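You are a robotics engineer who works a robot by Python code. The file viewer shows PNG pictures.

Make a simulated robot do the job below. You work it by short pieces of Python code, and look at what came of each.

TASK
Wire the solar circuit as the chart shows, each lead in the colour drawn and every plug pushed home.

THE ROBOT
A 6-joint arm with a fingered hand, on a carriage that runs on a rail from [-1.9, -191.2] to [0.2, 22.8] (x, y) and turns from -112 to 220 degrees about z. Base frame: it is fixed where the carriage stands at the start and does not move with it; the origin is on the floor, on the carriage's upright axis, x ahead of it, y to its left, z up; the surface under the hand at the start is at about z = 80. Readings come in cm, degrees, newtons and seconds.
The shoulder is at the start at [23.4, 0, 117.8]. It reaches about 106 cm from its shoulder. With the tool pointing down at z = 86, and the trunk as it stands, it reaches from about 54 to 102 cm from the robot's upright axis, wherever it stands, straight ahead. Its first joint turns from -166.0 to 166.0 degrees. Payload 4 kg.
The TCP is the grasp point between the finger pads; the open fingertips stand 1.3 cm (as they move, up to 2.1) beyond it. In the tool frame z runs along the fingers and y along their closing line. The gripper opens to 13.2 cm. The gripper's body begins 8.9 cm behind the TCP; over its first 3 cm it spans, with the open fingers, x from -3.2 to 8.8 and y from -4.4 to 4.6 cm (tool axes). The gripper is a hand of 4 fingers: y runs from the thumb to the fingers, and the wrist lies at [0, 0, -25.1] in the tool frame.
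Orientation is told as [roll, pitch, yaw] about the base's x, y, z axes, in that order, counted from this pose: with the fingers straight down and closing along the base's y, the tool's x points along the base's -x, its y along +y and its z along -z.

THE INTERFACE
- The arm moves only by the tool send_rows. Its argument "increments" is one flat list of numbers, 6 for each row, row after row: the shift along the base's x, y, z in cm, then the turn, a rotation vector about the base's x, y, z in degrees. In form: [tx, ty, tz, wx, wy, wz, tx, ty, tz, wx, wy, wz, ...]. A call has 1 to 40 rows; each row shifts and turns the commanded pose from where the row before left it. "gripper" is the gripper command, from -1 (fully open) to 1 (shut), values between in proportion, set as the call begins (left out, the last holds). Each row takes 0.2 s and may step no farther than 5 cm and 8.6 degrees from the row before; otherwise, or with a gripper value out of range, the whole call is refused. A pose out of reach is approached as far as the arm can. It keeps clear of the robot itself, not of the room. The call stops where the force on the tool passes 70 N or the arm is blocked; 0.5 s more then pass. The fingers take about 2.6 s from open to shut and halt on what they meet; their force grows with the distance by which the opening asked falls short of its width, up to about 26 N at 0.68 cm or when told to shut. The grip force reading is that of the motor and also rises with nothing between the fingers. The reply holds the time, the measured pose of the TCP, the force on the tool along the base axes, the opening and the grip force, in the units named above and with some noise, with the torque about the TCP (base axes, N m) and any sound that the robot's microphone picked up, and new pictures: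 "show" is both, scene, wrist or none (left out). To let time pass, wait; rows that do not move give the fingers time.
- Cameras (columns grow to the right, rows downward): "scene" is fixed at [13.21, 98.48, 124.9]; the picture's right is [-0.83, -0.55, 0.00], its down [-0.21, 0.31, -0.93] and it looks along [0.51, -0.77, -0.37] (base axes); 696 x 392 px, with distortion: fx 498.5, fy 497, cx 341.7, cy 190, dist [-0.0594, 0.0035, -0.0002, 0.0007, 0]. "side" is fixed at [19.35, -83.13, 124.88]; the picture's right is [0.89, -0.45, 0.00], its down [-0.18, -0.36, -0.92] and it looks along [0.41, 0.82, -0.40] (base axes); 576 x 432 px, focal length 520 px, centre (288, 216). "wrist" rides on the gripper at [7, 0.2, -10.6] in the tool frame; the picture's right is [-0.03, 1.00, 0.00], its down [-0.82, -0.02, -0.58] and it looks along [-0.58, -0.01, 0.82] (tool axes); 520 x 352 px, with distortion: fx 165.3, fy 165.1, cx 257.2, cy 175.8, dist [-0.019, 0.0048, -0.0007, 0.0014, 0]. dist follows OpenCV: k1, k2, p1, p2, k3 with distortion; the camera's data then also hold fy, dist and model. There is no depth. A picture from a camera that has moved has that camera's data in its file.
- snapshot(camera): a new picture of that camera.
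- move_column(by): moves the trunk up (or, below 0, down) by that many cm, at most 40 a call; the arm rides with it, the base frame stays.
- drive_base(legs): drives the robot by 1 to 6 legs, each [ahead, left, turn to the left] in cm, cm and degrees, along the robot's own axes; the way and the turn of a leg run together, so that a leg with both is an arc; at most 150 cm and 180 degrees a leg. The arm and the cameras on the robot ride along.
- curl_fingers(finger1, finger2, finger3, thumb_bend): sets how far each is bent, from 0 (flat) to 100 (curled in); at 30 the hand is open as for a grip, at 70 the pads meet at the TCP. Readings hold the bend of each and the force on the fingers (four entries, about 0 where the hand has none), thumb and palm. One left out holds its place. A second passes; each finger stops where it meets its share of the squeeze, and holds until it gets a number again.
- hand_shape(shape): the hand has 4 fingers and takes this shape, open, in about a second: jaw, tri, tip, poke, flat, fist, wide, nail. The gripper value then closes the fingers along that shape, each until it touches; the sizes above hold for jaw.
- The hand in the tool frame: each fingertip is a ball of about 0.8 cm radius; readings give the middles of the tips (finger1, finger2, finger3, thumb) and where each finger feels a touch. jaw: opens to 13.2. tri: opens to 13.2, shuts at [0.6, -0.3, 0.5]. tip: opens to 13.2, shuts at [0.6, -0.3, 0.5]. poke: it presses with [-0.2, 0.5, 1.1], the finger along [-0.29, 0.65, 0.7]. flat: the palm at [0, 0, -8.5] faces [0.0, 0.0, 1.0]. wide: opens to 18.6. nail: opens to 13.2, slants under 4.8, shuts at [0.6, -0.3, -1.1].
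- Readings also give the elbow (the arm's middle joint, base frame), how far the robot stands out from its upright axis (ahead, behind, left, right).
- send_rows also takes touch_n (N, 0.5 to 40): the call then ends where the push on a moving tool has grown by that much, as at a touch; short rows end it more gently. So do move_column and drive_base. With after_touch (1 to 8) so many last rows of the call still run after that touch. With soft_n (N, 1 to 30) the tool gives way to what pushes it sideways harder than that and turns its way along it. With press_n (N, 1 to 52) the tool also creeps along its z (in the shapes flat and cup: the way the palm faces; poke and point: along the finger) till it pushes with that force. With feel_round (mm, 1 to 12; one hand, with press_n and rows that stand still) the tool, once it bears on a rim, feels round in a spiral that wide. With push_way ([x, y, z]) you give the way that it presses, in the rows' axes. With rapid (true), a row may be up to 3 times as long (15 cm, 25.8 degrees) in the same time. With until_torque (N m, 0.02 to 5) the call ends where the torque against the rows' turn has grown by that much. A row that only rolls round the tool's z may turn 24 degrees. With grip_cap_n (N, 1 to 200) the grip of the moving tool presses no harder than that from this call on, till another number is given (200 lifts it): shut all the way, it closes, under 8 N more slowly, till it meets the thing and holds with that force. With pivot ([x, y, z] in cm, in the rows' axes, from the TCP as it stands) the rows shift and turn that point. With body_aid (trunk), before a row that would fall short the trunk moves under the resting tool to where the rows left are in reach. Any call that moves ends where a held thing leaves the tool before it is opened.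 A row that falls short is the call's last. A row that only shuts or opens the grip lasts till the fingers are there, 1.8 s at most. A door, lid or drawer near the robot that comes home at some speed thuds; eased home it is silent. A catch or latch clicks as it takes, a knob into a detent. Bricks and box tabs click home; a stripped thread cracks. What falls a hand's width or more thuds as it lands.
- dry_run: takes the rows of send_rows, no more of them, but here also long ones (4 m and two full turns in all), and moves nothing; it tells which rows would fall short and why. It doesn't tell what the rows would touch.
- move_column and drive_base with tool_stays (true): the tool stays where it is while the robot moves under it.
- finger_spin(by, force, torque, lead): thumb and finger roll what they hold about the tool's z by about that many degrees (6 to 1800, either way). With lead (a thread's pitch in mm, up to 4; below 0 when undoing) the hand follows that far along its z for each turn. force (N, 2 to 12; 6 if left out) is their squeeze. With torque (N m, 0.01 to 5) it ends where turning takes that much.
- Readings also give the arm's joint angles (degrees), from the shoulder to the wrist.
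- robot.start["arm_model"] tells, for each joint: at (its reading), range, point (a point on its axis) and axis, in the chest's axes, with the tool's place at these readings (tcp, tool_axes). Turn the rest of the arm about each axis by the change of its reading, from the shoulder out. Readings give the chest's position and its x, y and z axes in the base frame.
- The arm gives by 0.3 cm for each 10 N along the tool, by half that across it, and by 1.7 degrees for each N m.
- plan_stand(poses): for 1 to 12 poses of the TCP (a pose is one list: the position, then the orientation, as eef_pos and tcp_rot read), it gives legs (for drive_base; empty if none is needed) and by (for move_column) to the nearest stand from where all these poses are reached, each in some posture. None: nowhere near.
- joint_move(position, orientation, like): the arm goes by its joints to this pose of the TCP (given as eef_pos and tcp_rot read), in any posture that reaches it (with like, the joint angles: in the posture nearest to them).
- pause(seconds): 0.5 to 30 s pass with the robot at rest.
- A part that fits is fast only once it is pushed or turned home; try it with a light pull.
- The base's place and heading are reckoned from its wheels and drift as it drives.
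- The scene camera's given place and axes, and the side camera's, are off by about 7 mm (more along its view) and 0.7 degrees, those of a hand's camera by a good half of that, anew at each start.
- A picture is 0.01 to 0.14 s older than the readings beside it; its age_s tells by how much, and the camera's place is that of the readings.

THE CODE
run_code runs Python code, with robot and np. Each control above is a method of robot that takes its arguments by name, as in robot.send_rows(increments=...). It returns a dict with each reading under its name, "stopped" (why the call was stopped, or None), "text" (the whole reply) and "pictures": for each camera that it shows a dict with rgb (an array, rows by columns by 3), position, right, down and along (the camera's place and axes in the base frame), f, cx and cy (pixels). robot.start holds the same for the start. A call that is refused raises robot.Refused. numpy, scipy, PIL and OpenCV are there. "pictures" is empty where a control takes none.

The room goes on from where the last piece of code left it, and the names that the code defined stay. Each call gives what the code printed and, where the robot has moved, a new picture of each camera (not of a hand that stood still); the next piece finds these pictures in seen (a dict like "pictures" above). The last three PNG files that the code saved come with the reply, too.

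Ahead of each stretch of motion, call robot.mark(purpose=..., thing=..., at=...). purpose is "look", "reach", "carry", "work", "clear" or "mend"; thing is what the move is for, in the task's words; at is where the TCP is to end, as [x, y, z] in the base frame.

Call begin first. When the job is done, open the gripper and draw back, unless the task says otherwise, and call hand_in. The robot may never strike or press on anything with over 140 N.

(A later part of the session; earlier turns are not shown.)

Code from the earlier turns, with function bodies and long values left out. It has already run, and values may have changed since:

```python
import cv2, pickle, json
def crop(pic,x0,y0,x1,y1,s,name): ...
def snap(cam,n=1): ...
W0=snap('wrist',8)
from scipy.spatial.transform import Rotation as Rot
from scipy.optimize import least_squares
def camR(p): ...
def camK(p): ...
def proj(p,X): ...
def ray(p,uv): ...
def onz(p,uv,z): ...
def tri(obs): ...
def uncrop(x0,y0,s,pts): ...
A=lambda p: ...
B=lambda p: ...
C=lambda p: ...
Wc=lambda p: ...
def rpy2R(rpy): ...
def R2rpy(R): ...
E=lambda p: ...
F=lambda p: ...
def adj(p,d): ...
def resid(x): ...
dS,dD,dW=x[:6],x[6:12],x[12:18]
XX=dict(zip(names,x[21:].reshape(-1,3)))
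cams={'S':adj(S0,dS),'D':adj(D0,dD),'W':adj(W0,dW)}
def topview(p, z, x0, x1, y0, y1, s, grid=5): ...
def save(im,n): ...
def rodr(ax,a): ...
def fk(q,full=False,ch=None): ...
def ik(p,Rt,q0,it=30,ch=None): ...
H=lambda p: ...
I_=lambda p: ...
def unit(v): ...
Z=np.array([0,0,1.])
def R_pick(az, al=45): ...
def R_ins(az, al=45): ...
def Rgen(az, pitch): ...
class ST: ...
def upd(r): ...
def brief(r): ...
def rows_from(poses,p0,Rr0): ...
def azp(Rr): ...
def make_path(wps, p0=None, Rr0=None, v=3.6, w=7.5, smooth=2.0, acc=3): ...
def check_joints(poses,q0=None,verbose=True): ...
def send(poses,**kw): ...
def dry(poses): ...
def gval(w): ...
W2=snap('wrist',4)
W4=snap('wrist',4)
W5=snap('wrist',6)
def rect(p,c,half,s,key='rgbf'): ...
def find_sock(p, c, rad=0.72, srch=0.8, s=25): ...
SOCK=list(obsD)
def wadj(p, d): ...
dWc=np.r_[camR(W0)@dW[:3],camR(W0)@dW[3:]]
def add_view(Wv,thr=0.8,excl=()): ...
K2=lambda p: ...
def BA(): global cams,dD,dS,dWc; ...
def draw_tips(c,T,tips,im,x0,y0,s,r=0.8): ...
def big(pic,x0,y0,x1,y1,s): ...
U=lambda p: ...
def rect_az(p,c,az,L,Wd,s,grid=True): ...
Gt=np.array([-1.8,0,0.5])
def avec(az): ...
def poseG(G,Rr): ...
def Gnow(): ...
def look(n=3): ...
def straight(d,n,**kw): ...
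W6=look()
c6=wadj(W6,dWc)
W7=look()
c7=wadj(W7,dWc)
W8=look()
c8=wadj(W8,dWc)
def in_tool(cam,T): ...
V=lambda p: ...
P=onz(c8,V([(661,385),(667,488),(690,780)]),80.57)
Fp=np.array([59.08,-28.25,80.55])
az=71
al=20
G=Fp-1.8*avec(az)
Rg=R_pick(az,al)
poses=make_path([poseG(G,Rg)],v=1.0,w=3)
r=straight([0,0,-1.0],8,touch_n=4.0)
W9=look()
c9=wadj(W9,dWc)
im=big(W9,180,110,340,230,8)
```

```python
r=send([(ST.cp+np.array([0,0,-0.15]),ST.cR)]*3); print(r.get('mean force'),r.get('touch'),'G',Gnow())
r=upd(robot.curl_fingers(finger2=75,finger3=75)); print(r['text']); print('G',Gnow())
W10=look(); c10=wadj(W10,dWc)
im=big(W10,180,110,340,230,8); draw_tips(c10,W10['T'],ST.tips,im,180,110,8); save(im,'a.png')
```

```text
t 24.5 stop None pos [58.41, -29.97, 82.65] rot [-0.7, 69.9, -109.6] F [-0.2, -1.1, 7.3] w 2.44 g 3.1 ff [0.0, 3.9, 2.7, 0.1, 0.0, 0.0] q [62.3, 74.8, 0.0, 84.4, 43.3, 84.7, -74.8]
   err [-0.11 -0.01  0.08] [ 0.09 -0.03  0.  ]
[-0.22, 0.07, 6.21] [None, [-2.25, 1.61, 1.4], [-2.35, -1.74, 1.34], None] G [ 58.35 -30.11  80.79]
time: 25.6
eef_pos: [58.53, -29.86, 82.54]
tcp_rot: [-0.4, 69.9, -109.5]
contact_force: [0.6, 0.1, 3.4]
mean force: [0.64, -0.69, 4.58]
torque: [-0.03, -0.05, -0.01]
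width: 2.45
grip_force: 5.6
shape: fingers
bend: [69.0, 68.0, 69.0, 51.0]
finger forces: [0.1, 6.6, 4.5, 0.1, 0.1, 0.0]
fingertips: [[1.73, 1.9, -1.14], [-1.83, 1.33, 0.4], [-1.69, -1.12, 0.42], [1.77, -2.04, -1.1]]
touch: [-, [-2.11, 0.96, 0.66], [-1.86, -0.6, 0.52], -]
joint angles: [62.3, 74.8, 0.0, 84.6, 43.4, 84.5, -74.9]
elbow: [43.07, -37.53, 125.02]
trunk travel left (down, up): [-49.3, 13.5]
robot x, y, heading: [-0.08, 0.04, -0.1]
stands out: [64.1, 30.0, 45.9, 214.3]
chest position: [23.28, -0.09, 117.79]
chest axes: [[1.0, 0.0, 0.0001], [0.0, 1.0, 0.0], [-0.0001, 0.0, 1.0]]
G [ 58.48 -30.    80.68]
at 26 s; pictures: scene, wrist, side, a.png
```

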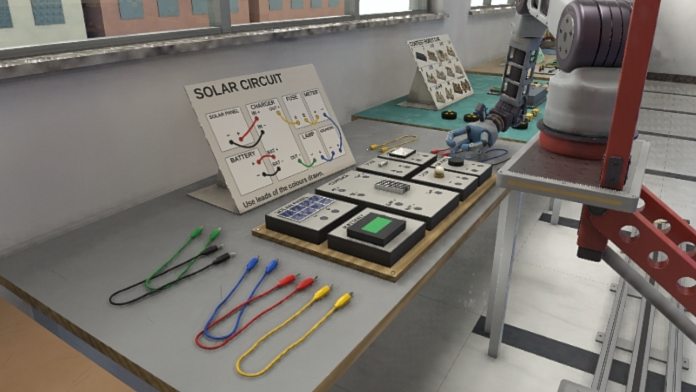

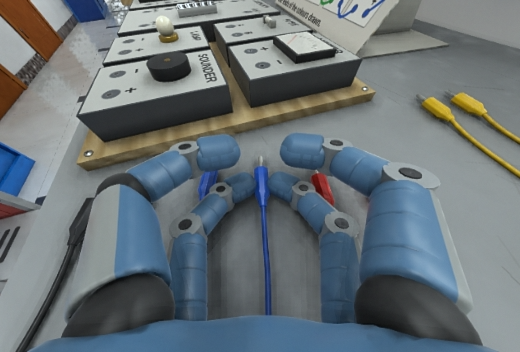

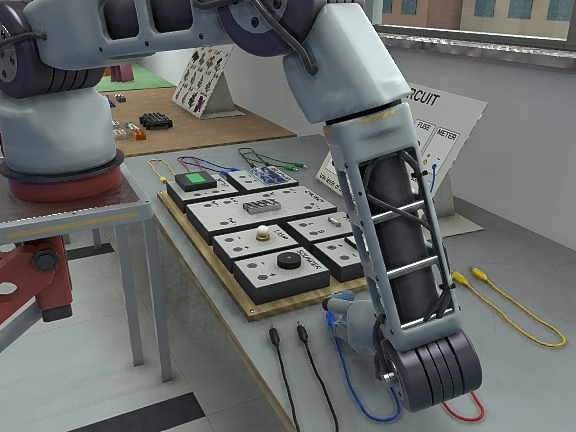

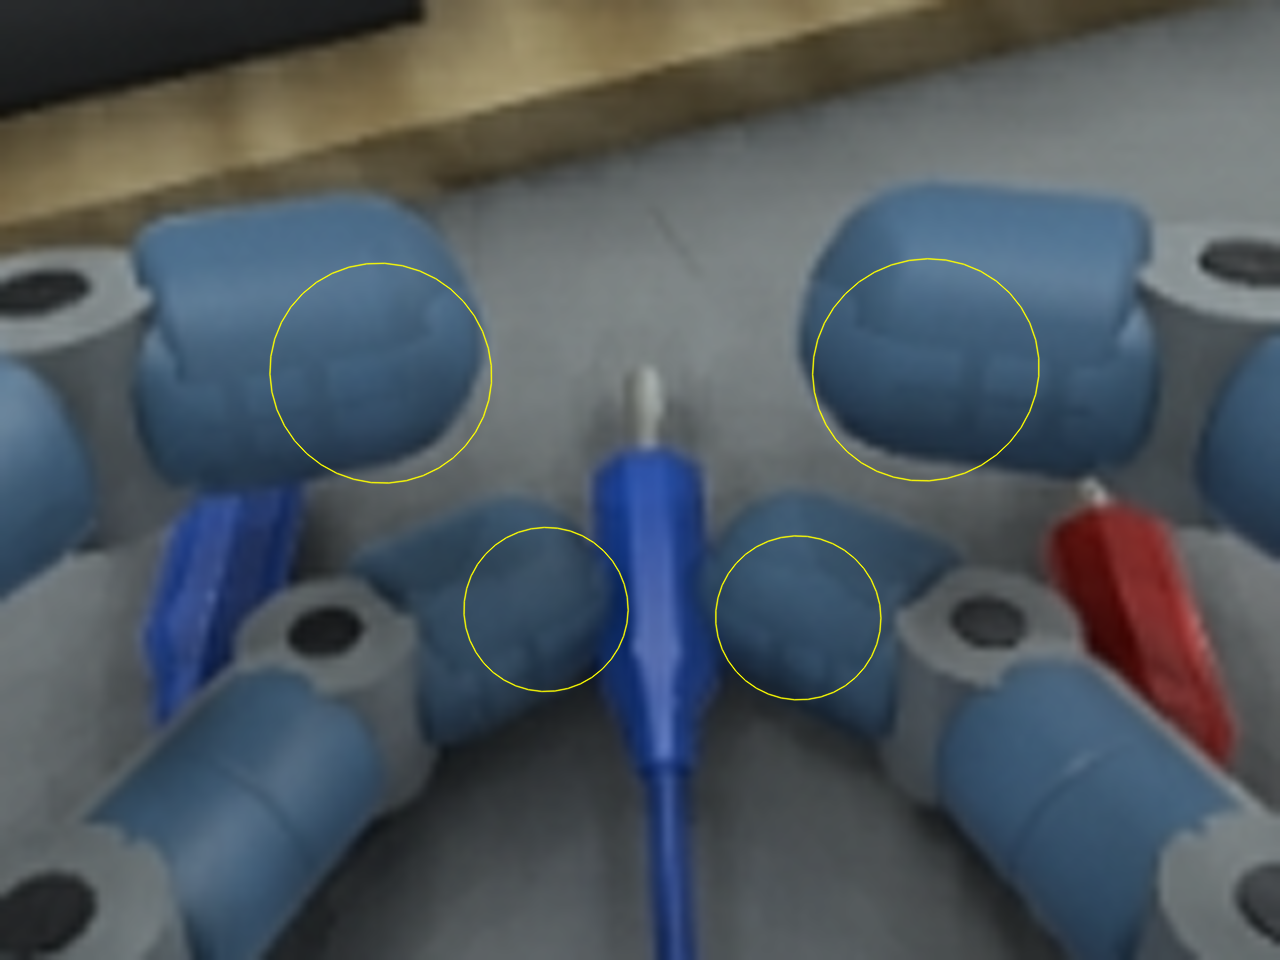

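```python
robot.mark(purpose='carry',thing='first plug of the right blue lead',at=list(ST.cp+[0,0,3]))
r=send([(ST.cp+np.array([0,0,d]),ST.cR) for d in (0.2,0.6,1.3,2.2,3.0)]); print(r['text'])
W11=look(); c11=wadj(W11,dWc)
im=big(W11,180,110,340,230,8); draw_tips(c11,W11['T'],ST.tips,im,180,110,8); save(im,'a.png')
```

```text
t 27.1 stop None pos [58.51, -29.98, 85.45] rot [-0.7, 69.8, -109.8] F [0.1, 0.0, -1.0] w 2.45 g 4.3 ff [0.0, 4.9, 4.9, 0.1, 0.0, 0.1] q [62.3, 71.3, 0.0, 87.1, 43.3, 85.2, -74.2]
   err [-0.01 -0.02 -0.12] [-0.  -0.  -0.2]
time: 27.1
eef_pos: [58.51, -29.98, 85.45]
tcp_rot: [-0.7, 69.8, -109.8]
contact_force: [0.1, 0.0, -1.0]
torque: [-0.01, 0.01, 0.02]
width: 2.45
grip_force: 4.3
shape: fingers
bend: [69.0, 69.0, 68.0, 51.0]
finger forces: [0.0, 4.9, 4.9, 0.1, 0.0, 0.1]
fingertips: [[1.73, 1.9, -1.14], [-1.78, 1.14, 0.24], [-1.75, -1.2, 0.4], [1.77, -2.04, -1.1]]
touch: [-, [-1.91, 0.56, 0.29], [-1.83, -0.53, 0.45], -]
joint angles: [62.3, 71.3, 0.0, 87.1, 43.3, 85.2, -74.2]
elbow: [42.3, -36.92, 127.44]
joints allow a turn about the tool's z of: [240.0, -90.0]
trunk travel left (down, up): [-49.3, 13.5]
robot x, y, heading: [-0.08, 0.04, -0.1]
stands out: [64.1, 30.0, 45.9, 214.3]
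chest position: [23.3, -0.09, 117.78]
chest axes: [[1.0, 0.0, 0.0], [0.0, 1.0, 0.0], [0.0, 0.0, 1.0]]
at 27 s; pictures: scene, wrist, side, a.png
```

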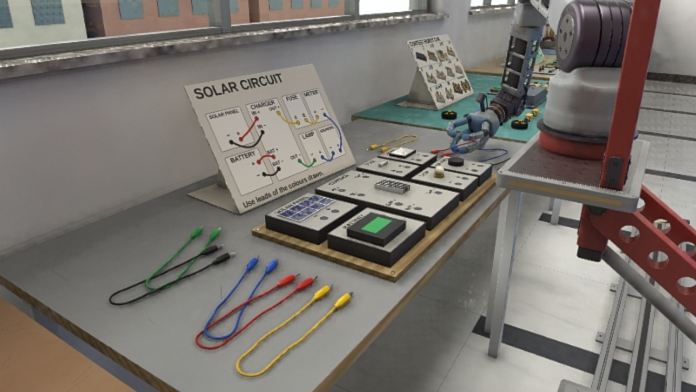

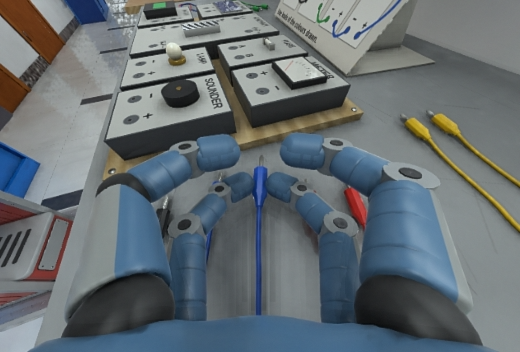

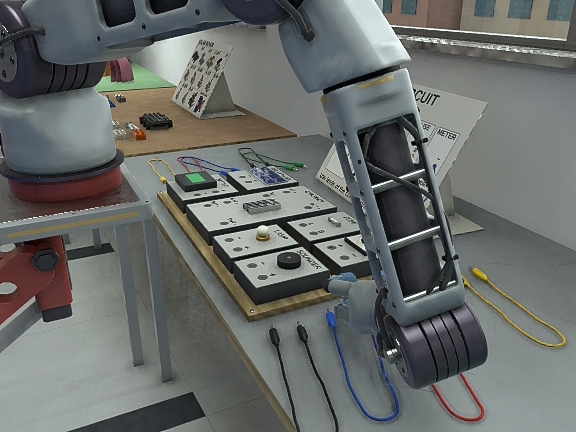

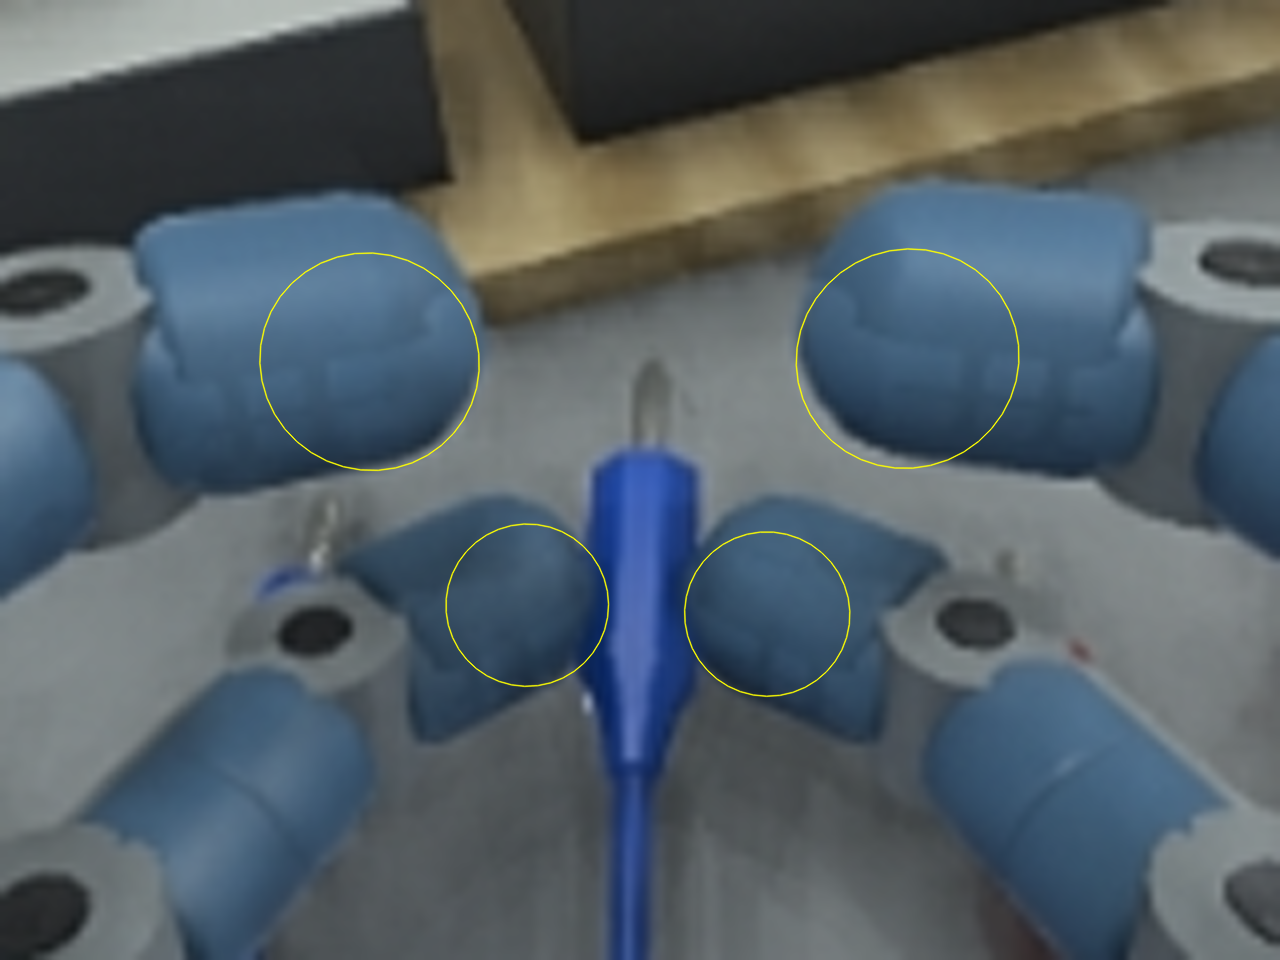

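```python
WV=[W0,W2,W5,W6,W7,W8,W9,W10,W11]
ct=[];cr=[]
for Wv in WV:
    p,Rr=Wv['T']; ct.append(Rr.T@(Wv['position']-p)); cr.append(camR(Wv)@Rr); print(Wv['position'],p,ct[-1])
CT=np.mean(ct,0); CRm=Rot.from_matrix(np.array(cr)).mean().as_matrix(); print(CT,np.std(ct,0),np.round(CRm,4).tolist())
def toolpose(Wv):
    Rr=camR(Wv).T@CRm; return Wv['position']-Rr@CT,Rr
for Wv in WV:
    p,Rr=toolpose(Wv); print(p+Rr@Gt,azp(Rr))
def cam_tool():
    q={k:W0[k] for k in ('f','fy','cx','cy','dist')}; q['position']=CT.copy(); q['right'],q['down'],q['along']=CRm; return wadj(q,dWc)
for Wv in (W6,W8,W9,W11): print(list(add_view(Wv)))
BA()
crop(W10,240,145,285,220,14,'a.png'); crop(W11,240,145,285,220,14,'b.png')
```

```text
[ 60.85 -26.69 115.75] [ 67.85 -26.99 105.11] [  7.     0.31 -10.64]
[ 56.77 -34.56 102.5 ] [ 57.67 -32.01  90.06] [  6.9    0.04 -10.7 ]
[ 55.78 -37.49 100.2 ] [ 57.44 -32.59  88.6 ] [  7.08   0.12 -10.55]
[ 56.68 -34.77  94.33] [ 58.51 -29.75  82.7 ] [  7.01   0.09 -10.71]
[ 56.7  -34.76  94.35] [ 58.41 -29.76  82.86] [  6.97   0.2  -10.55]
[ 56.57 -34.53  95.88] [ 58.44 -29.6   84.35] [  7.     0.04 -10.57]
[ 56.14 -37.14  92.87] [ 58.52 -29.96  82.72] [  6.91   0.04 -10.6 ]
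[ 56.19 -36.98  92.83] [ 58.53 -29.86  82.54] [  7.09   0.1  -10.57]
[ 56.21 -37.26  95.79] [ 58.51 -29.98  85.45] [  7.07   0.17 -10.73]
[  7.     0.12 -10.62] [0.06 0.09 0.07] [[-0.0255, 0.9997, 0.0003], [-0.8161, -0.0207, -0.5775], [-0.5773, -0.015, 0.8164]]
[ 69.65 -26.81 104.62] (np.float64(179.99044656753088), np.float64(89.97939208972534))
[ 57.24 -32.97  88.41] (np.float64(70.07276202409656), np.float64(44.945820408864535))
[ 57.28 -32.96  86.84] (np.float64(69.95885225147667), np.float64(31.988373627118406))
[ 58.25 -30.29  80.96] (np.float64(68.5962661591693), np.float64(32.098472020020296))
[ 58.31 -30.25  81.  ] (np.float64(68.58500929336314), np.float64(31.929115185865506))
[ 58.18 -30.05  82.52] (np.float64(68.59203760862435), np.float64(32.038456509653464))
[ 58.41 -30.07  80.78] (np.float64(70.96668924261768), np.float64(20.08881696324508))
[ 58.46 -29.92  80.74] (np.float64(70.98248509335349), np.float64(20.13476570874619))
[ 58.49 -30.22  83.69] (np.float64(70.88584277668852), np.float64(20.191920768694093))
['lamp+', 'snd-', 'snd+', 'm+', 'm-']
['lamp-', 'lamp+', 'snd-', 'snd+', 'fB', 'm+', 'm-']
['out+', 'cbat+', 'cbat-', 'out-', 'lamp-', 'lamp+', 'snd-', 'snd+', 'fA', 'fB', 'm+', 'm-', 'bat+']
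['sol+', 'in+', 'out+', 'cbat+', 'cbat-', 'out-', 'lamp-', 'lamp+', 'snd-', 'snd+', 'fA', 'fB', 'm+', 'm-', 'bat+', 'bat-']
cost 30.512515919918773 387 max 3.668934525698369
[[-0.14  0.23 -0.15  0.14 -0.43 -0.7 ]
 [ 0.28  0.52 -0.31  0.34 -0.35 -0.35]
 [-0.19  0.01  1.12 -0.35 -0.17 -0.12]] [84.12 81.15 80.69] 
sd [0.06 0.07 0.08 0.07 0.08 0.13 0.08 0.11 0.1 ]
[[-0.01 -0.01 -0.02 -0.03  0.04  0.01]
 [ 0.04  0.03 -0.01  0.05 -0.04 -0.03]
 [ 0.    0.01 -0.05 -0.1   0.02  0.02]
 [ 0.   -0.01  0.02 -0.01 -0.07  0.04]
 [-0.02 -0.18  0.05  0.02  0.01  0.03]
 [ 0.02 -0.02  0.04 -0.05  0.05 -0.09]
 [-0.05  0.04 -0.1   0.    0.04  0.  ]]
at 27 s; pictures: a.png, b.png
```

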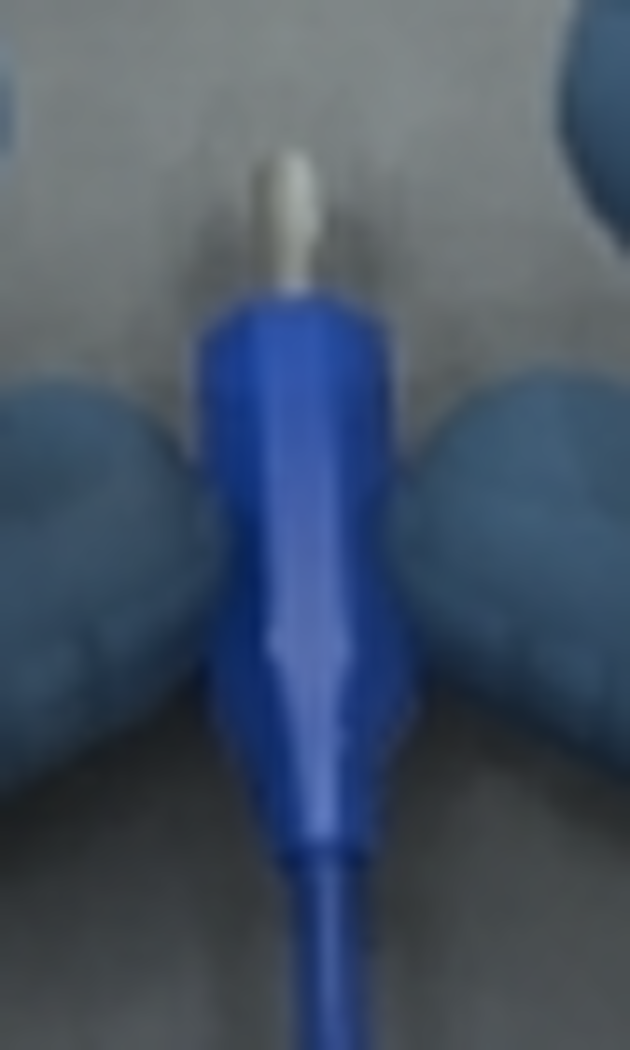

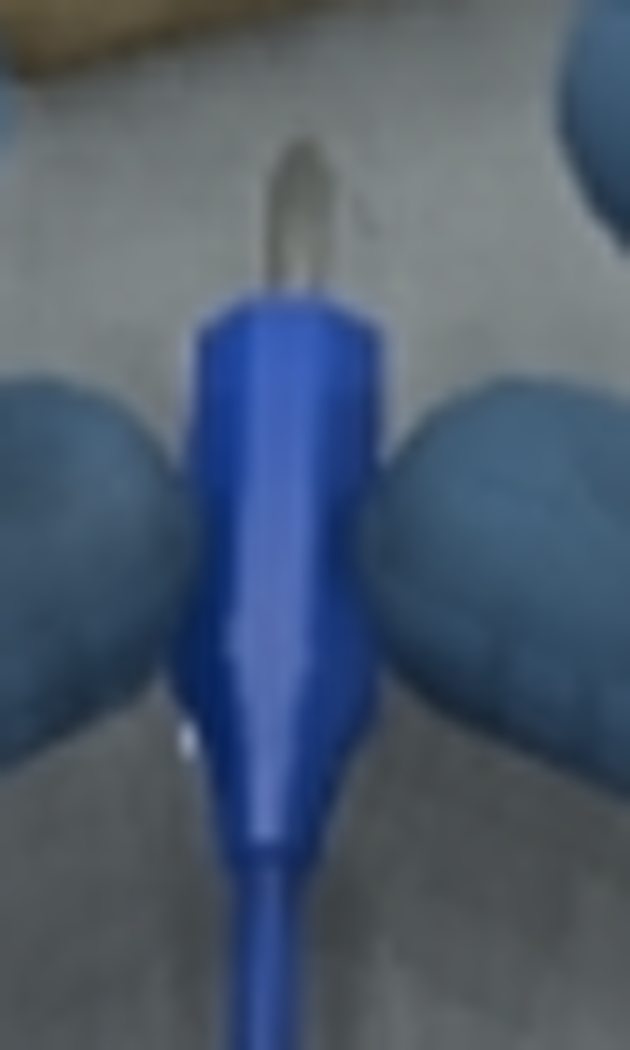

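```python
ZT=80.05
for Wv,uv in ((W6,uncrop(240,140,16,[(322,150),(330,365),(330,815),(335,1030)])),(W10,uncrop(240,145,14,[(288,150),(293,293),(310,650),(322,852)]))):
    c=wadj(Wv,dWc); P=np.array([onz(c,u,ZT+h)[0] for u,h in zip(uv,(0.58,1.1,1.1,0.83))]); print(P,np.linalg.norm(np.diff(P[:,:2],axis=0),axis=1))
    p,Rr=toolpose(Wv); print('tool',(P-p)@Rr)
```

```text
[[ 59.42 -27.04  80.63]
 [ 58.86 -28.54  81.15]
 [ 57.94 -30.77  81.15]
 [ 57.58 -31.69  80.88]] [1.6  2.41 0.98]
tool [[-0.25 -0.09  3.6 ]
 [-0.66 -0.07  1.96]
 [-1.94 -0.11 -0.08]
 [-2.69 -0.1  -0.77]]
[[ 59.42 -26.94  80.63]
 [ 58.92 -28.43  81.15]
 [ 58.19 -30.7   81.15]
 [ 57.89 -31.69  80.88]] [1.57 2.39 1.04]
tool [[-0.82 -0.06  3.48]
 [-0.87 -0.05  1.82]
 [-1.7   0.   -0.42]
 [-2.31  0.04 -1.3 ]]
at 27 s; pictures: none, as the robot has not moved
```

```python
LP,LB,LT=1.6,2.4,1.0
def plug_frame(pitch,yaw):
    a=np.array([np.sin(np.radians(pitch))*np.cos(np.radians(yaw)),np.sin(np.radians(yaw)),np.cos(np.radians(pitch))*np.cos(np.radians(yaw))])
    u=np.array([np.cos(np.radians(pitch)),0,-np.sin(np.radians(pitch))]); return a,u
def plug_marks(Fc,a,u):
    return np.array([Fc+LP*a+0.03*u,Fc+0.55*u,Fc-LB*a+0.55*u,Fc-(LB+LT)*a+0.28*u])
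def fit_hand(uv,al,sig_pitch=3,off=0.2):
    ctl=cam_tool(); uv=np.array(uv,float); ok=np.isfinite(uv[:,0]); Gm=np.array([-1.8,0,0.4])
    def res(x):
        a,u=plug_frame(x[3],x[4]); e=(proj(ctl,plug_marks(x[:3],a,u))-uv)/np.array([[.3,.35],[.25,.25],[.3,.7],[.3,.3]])
        return np.r_[e[ok].ravel(),((Gm-x[:3])@u-off)/0.05,(x[3]-al)/sig_pitch]
    s=least_squares(res,[-1.3,0,2,al,0]); x=s.x; a,u=plug_frame(x[3],x[4])
    print('F',x[:3],'pitch %.1f yaw %.1f g %.2f'%(x[3],x[4],(x[:3]-Gm)@a),'tip',x[:3]+LP*a,'res',s.fun)
    return dict(F=x[:3],a=a,u=u,tip=x[:3]+LP*a)
PL=fit_hand(uncrop(240,145,14,[(288,150),(293,293),(310,650),(322,852)]),20)
PL=fit_hand(uncrop(240,145,14,[(302,137),(291,297),(272,650),(265,850)]),20)
def R_plug(PL,az,tilt=0):
    # orientation that stands the held plug upright, camera side toward az
    a=PL['a']; u=unit(PL['u']-a*(PL['u']@a)); Mt=np.c_[a,u,np.cross(a,u)]
    ab=-Z*np.cos(np.radians(tilt))+avec(az)*np.sin(np.radians(tilt)); ub=avec(az)*np.cos(np.radians(tilt))+Z*np.sin(np.radians(tilt))
    return np.c_[ab,ub,np.cross(ab,ub)]@Mt.T
def pose_tip(PL,P,Rr): return (np.array(P,float)-Rr@PL['tip'],Rr)
ZM=84.1
HOLE={k:np.array([XX[k][0]-0.12,XX[k][1],ZM]) for k in SOCK}
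HOLE['m-'][1]-=0.05
Ri=R_plug(PL,71); print(azp(Ri))
wps=[pose_tip(PL,[60.3,-25.0,88.0],Rgen(71,55)),pose_tip(PL,HOLE['m-']+[0,0,3.0],Rgen(71,100)),pose_tip(PL,HOLE['m-']+[0,0,1.0],Ri)]
poses=make_path(wps); check_joints(poses); dry(poses)
print(np.array([p+Rr@PL['tip'] for p,Rr in poses]))
robot.mark(purpose='carry',thing='blue plug to METER -',at=list(poses[-1][0]))
r=send(poses); print(r.get('touch'),r['fingertips'])
W12=look(); crop(W12,220,110,305,220,11,'a.png')
```

```text
F [-1.4  -0.04  2.02] pitch 20.3 yaw -1.2 g 1.65 tip [-0.85 -0.07  3.52] res [-0.5  -0.43  0.45  0.62  0.41  0.43 -0.47 -0.48 -0.2   0.1 ]
F [-1.39 -0.06  2.03] pitch 21.3 yaw 3.3 g 1.66 tip [-0.81  0.03  3.52] res [-0.01  0.94 -0.01 -1.18  0.11  0.58 -0.09  0.31  0.2   0.44]
(np.float64(71.0), np.float64(111.35352139517738))
rows 15 q end [ 10.2   42.   122.48 -44.87  29.86  50.19] margin [101.7   46.7   20.54 119.13  29.8   97.8 ] max step [ 6.02  5.55  5.56 21.57  7.68 26.4 ]
dry: every row is in reach
fingertips at the last pose, as now bent (base frame): [[66.0, -14.9, 88.3], [64.0, -18.3, 88.4], [61.8, -17.6, 88.4], [62.4, -13.6, 88.6]]
[[ 59.59 -26.94  83.86]
 [ 59.7  -26.61  84.41]
 [ 59.87 -26.16  85.26]
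 [ 60.03 -25.74  86.15]
 [ 60.18 -25.33  87.06]
 [ 60.38 -24.78  87.71]
 [ 60.73 -23.85  87.69]
 [ 61.12 -22.79  87.47]
 [ 61.51 -21.74  87.29]
 [ 61.9  -20.68  87.17]
 [ 62.29 -19.62  87.1 ]
 [ 62.65 -18.66  86.96]
 [ 62.8  -18.24  86.23]
 [ 62.82 -18.2   85.49]
 [ 62.82 -18.19  85.1 ]]
t 30.4 stop None pos [63.59, -16.23, 88.17] rot [-3.2, -21.4, -107.5] F [1.1, -0.7, 0.0] w 2.45 g 4.2 ff [0.0, 4.5, 4.6, 0.0, 0.0, 0.0] q [10.1, 41.9, 0.0, 123.0, -46.1, 29.6, 51.4]
   err [-0.03  0.08  0.09] [-0.19 -0.23  0.34]
[None, [-1.91, 0.47, 0.28], [-1.8, -0.75, 0.4], None] [[1.73, 1.9, -1.14], [-1.78, 1.14, 0.24], [-1.75, -1.2, 0.4], [1.77, -2.04, -1.1]]
at 31 s; pictures: scene, wrist, side, a.png
```

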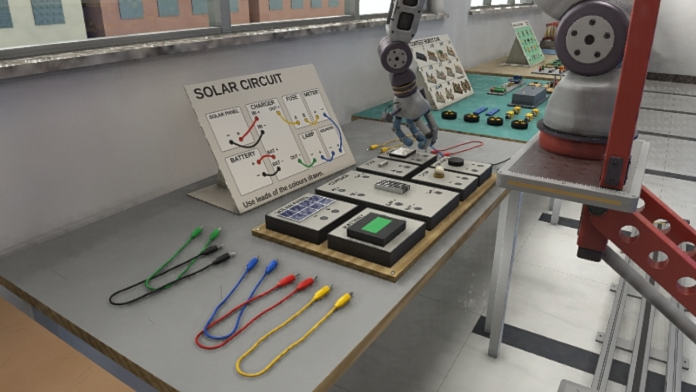

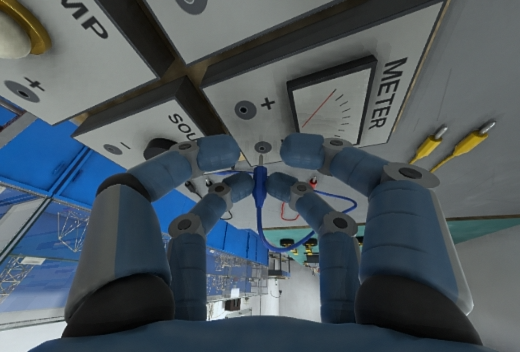

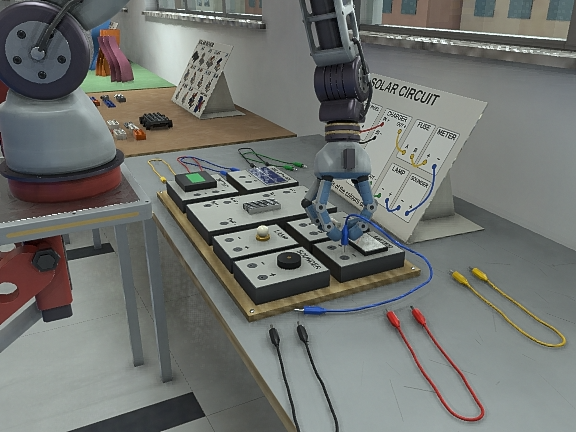

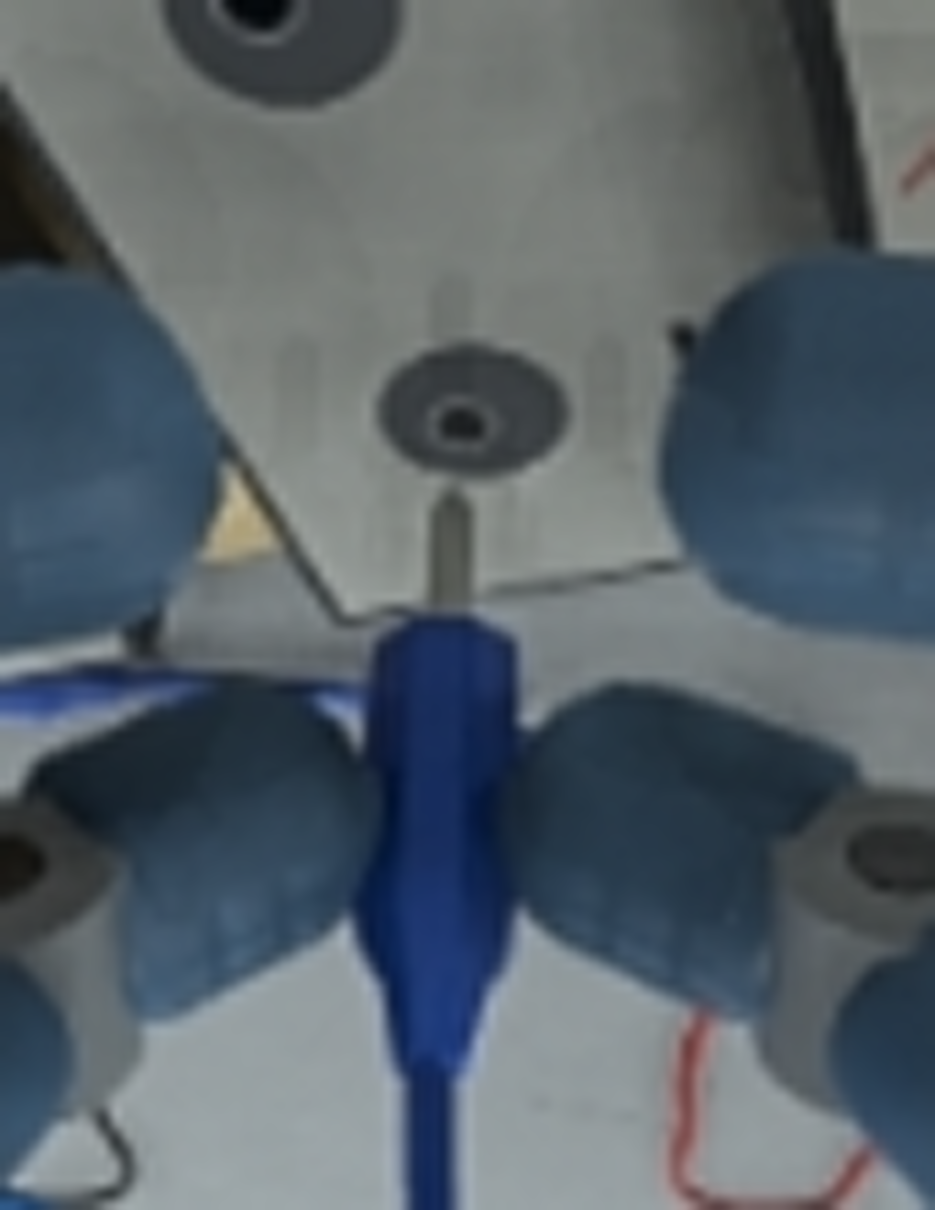

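```python
D12=snap('side',3); S12=snap('scene',3)
crop(D12,260,170,470,350,6,'a.png')
save(topview(adj(D12,dD),80.5,38,88,-55,-5,22,grid=5),'b.png')
crop(S12,370,80,520,200,8,'c.png')
```

```text
at 32 s; pictures: a.png, b.png, c.png
```

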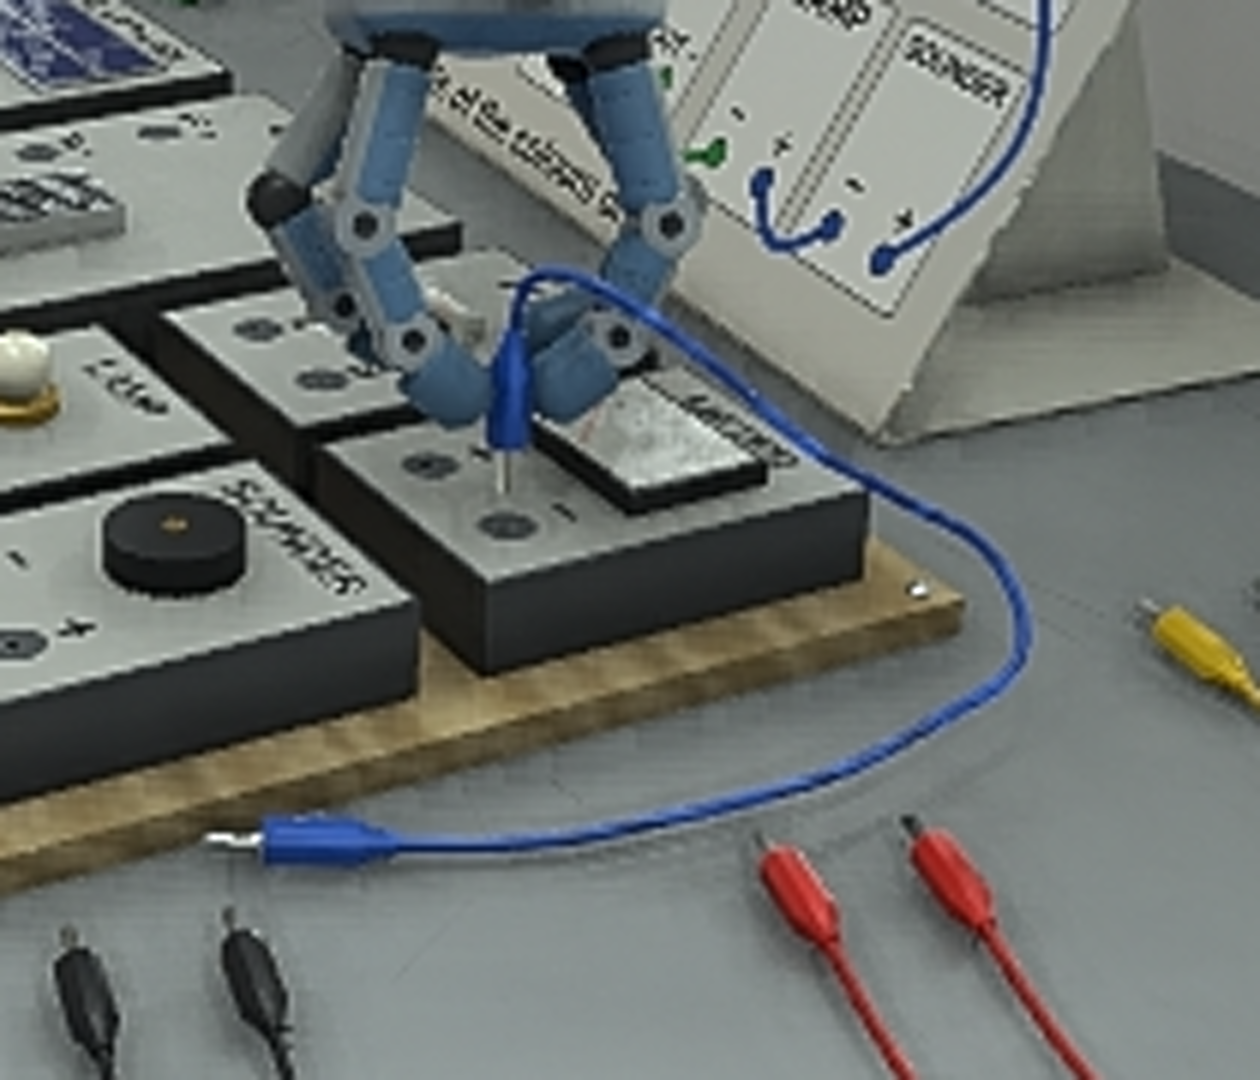

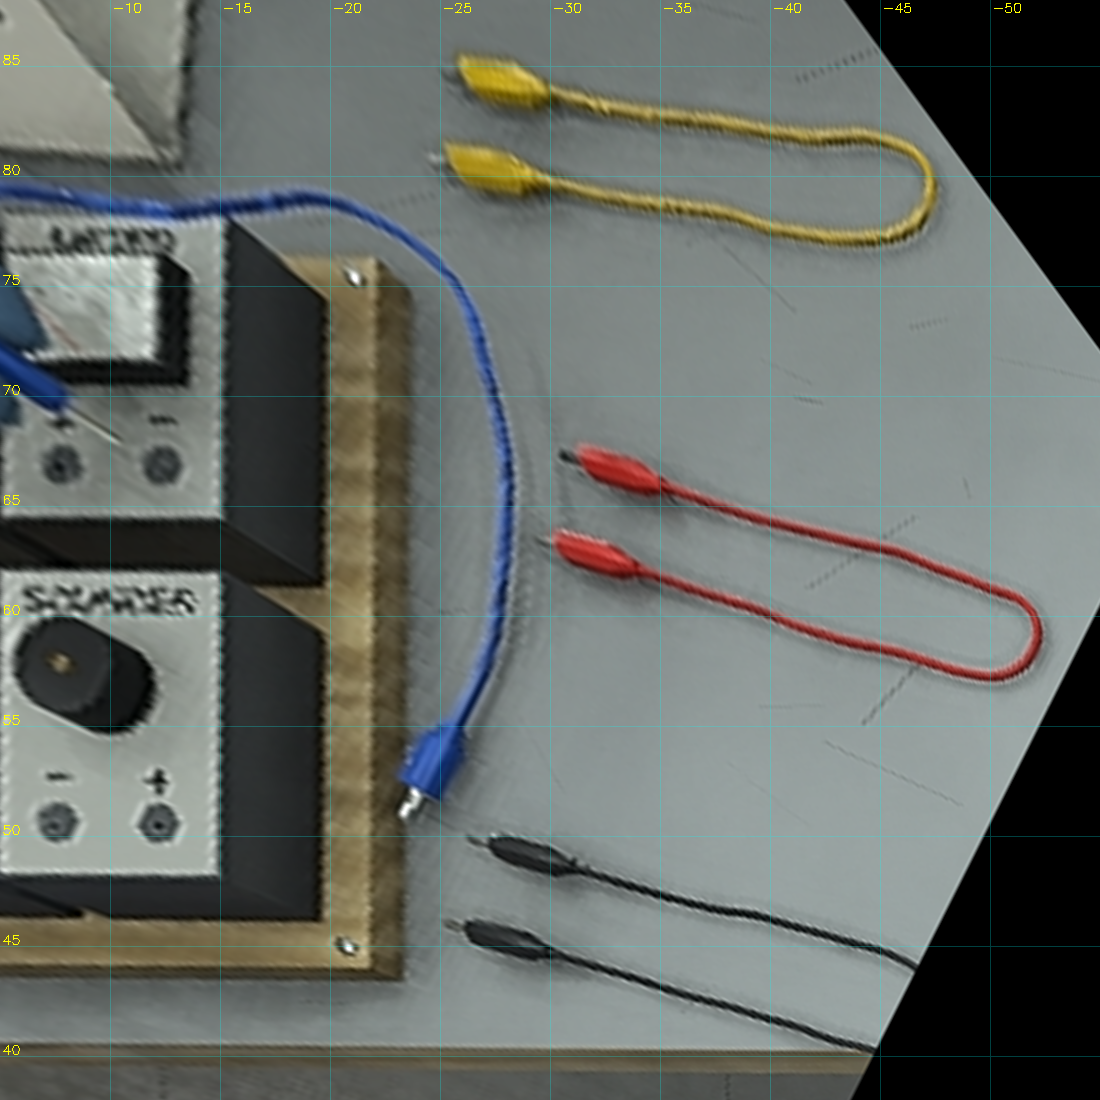

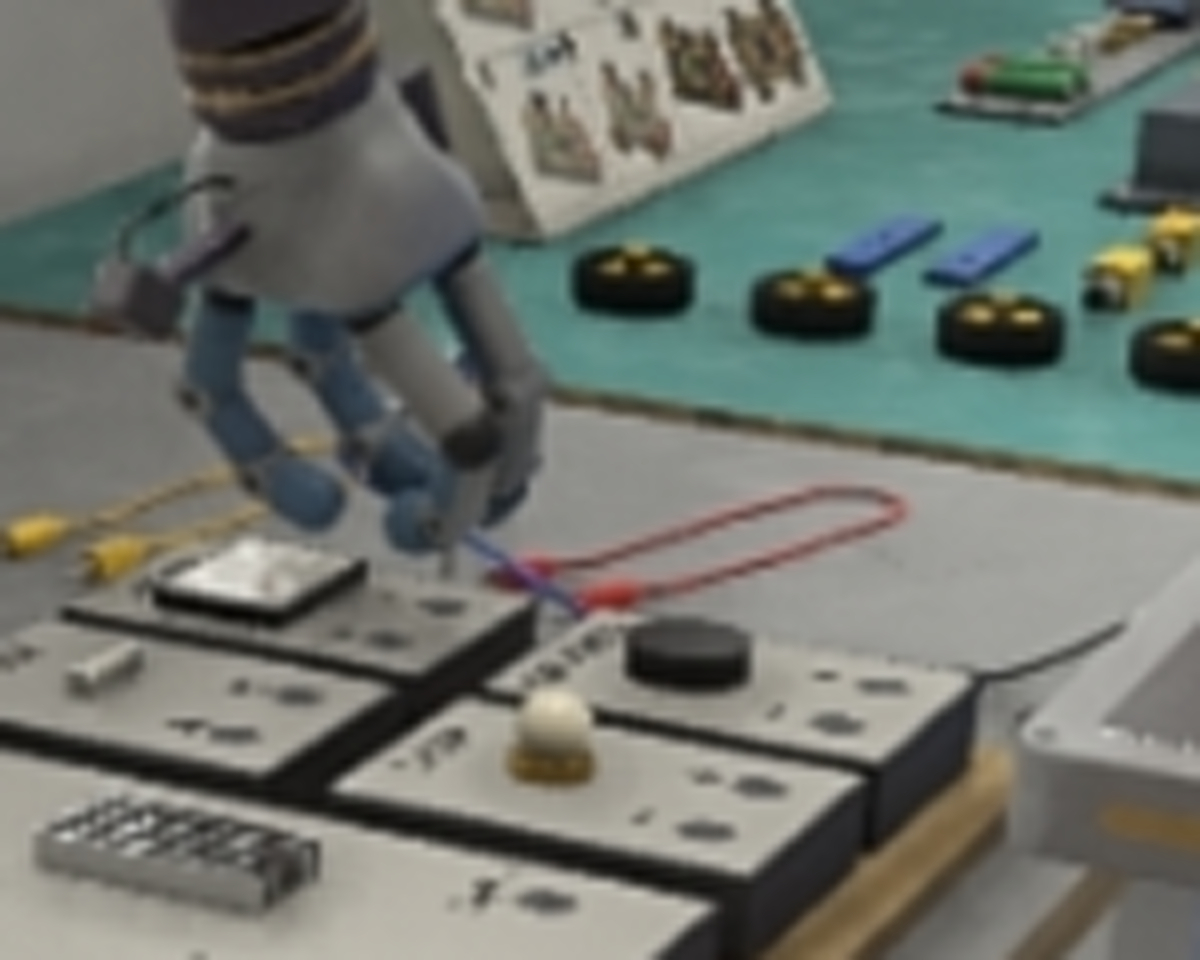

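```python
c12=wadj(W12,dWc); d12=adj(D12,dD)
sidepts=uncrop(260,170,6,[(516,330),(525,285),(550,271),(600,288),(660,325),(740,390),(820,455),(900,503),(970,535),(1010,585),(1025,640),(1000,685),(930,725),(850,766),(750,801),(650,825),(550,843),(470,847),(395,846),(265,840),(208,840)])
im=big(W12,190,150,380,270,7)
for i,u in enumerate(sidepts):
    zz=np.arange(80,96,0.5); P=np.array([onz(d12,u,z)[0] for z in zz]); uv=(proj(c12,P)-[190,150]+.5)*7-.5
    if i%2==0:
        cv2.polylines(im,[uv.astype(np.int32)],False,(255,255,0),1)
        for z,w in zip(zz,uv):
            if z%2==0: cv2.circle(im,tuple(int(a) for a in w),2,(255,0,0),-1)
        cv2.putText(im,str(i),tuple(int(a) for a in uv[0]),0,.5,(255,255,255),1)
save(im,'a.png')
import importlib.util as iu; print([m for m in ('mujoco','numba','torch','jax','matplotlib','skimage','cffi') if iu.find_spec(m)])
import shutil,os; print(shutil.which('gcc'),shutil.which('cc'),os.cpu_count())
```

```text
code30:8: RuntimeWarning: invalid value encountered in cast
  cv2.polylines(im,[uv.astype(np.int32)],False,(255,255,0),1)
['mujoco']
None None 2
at 32 s; pictures: a.png
```

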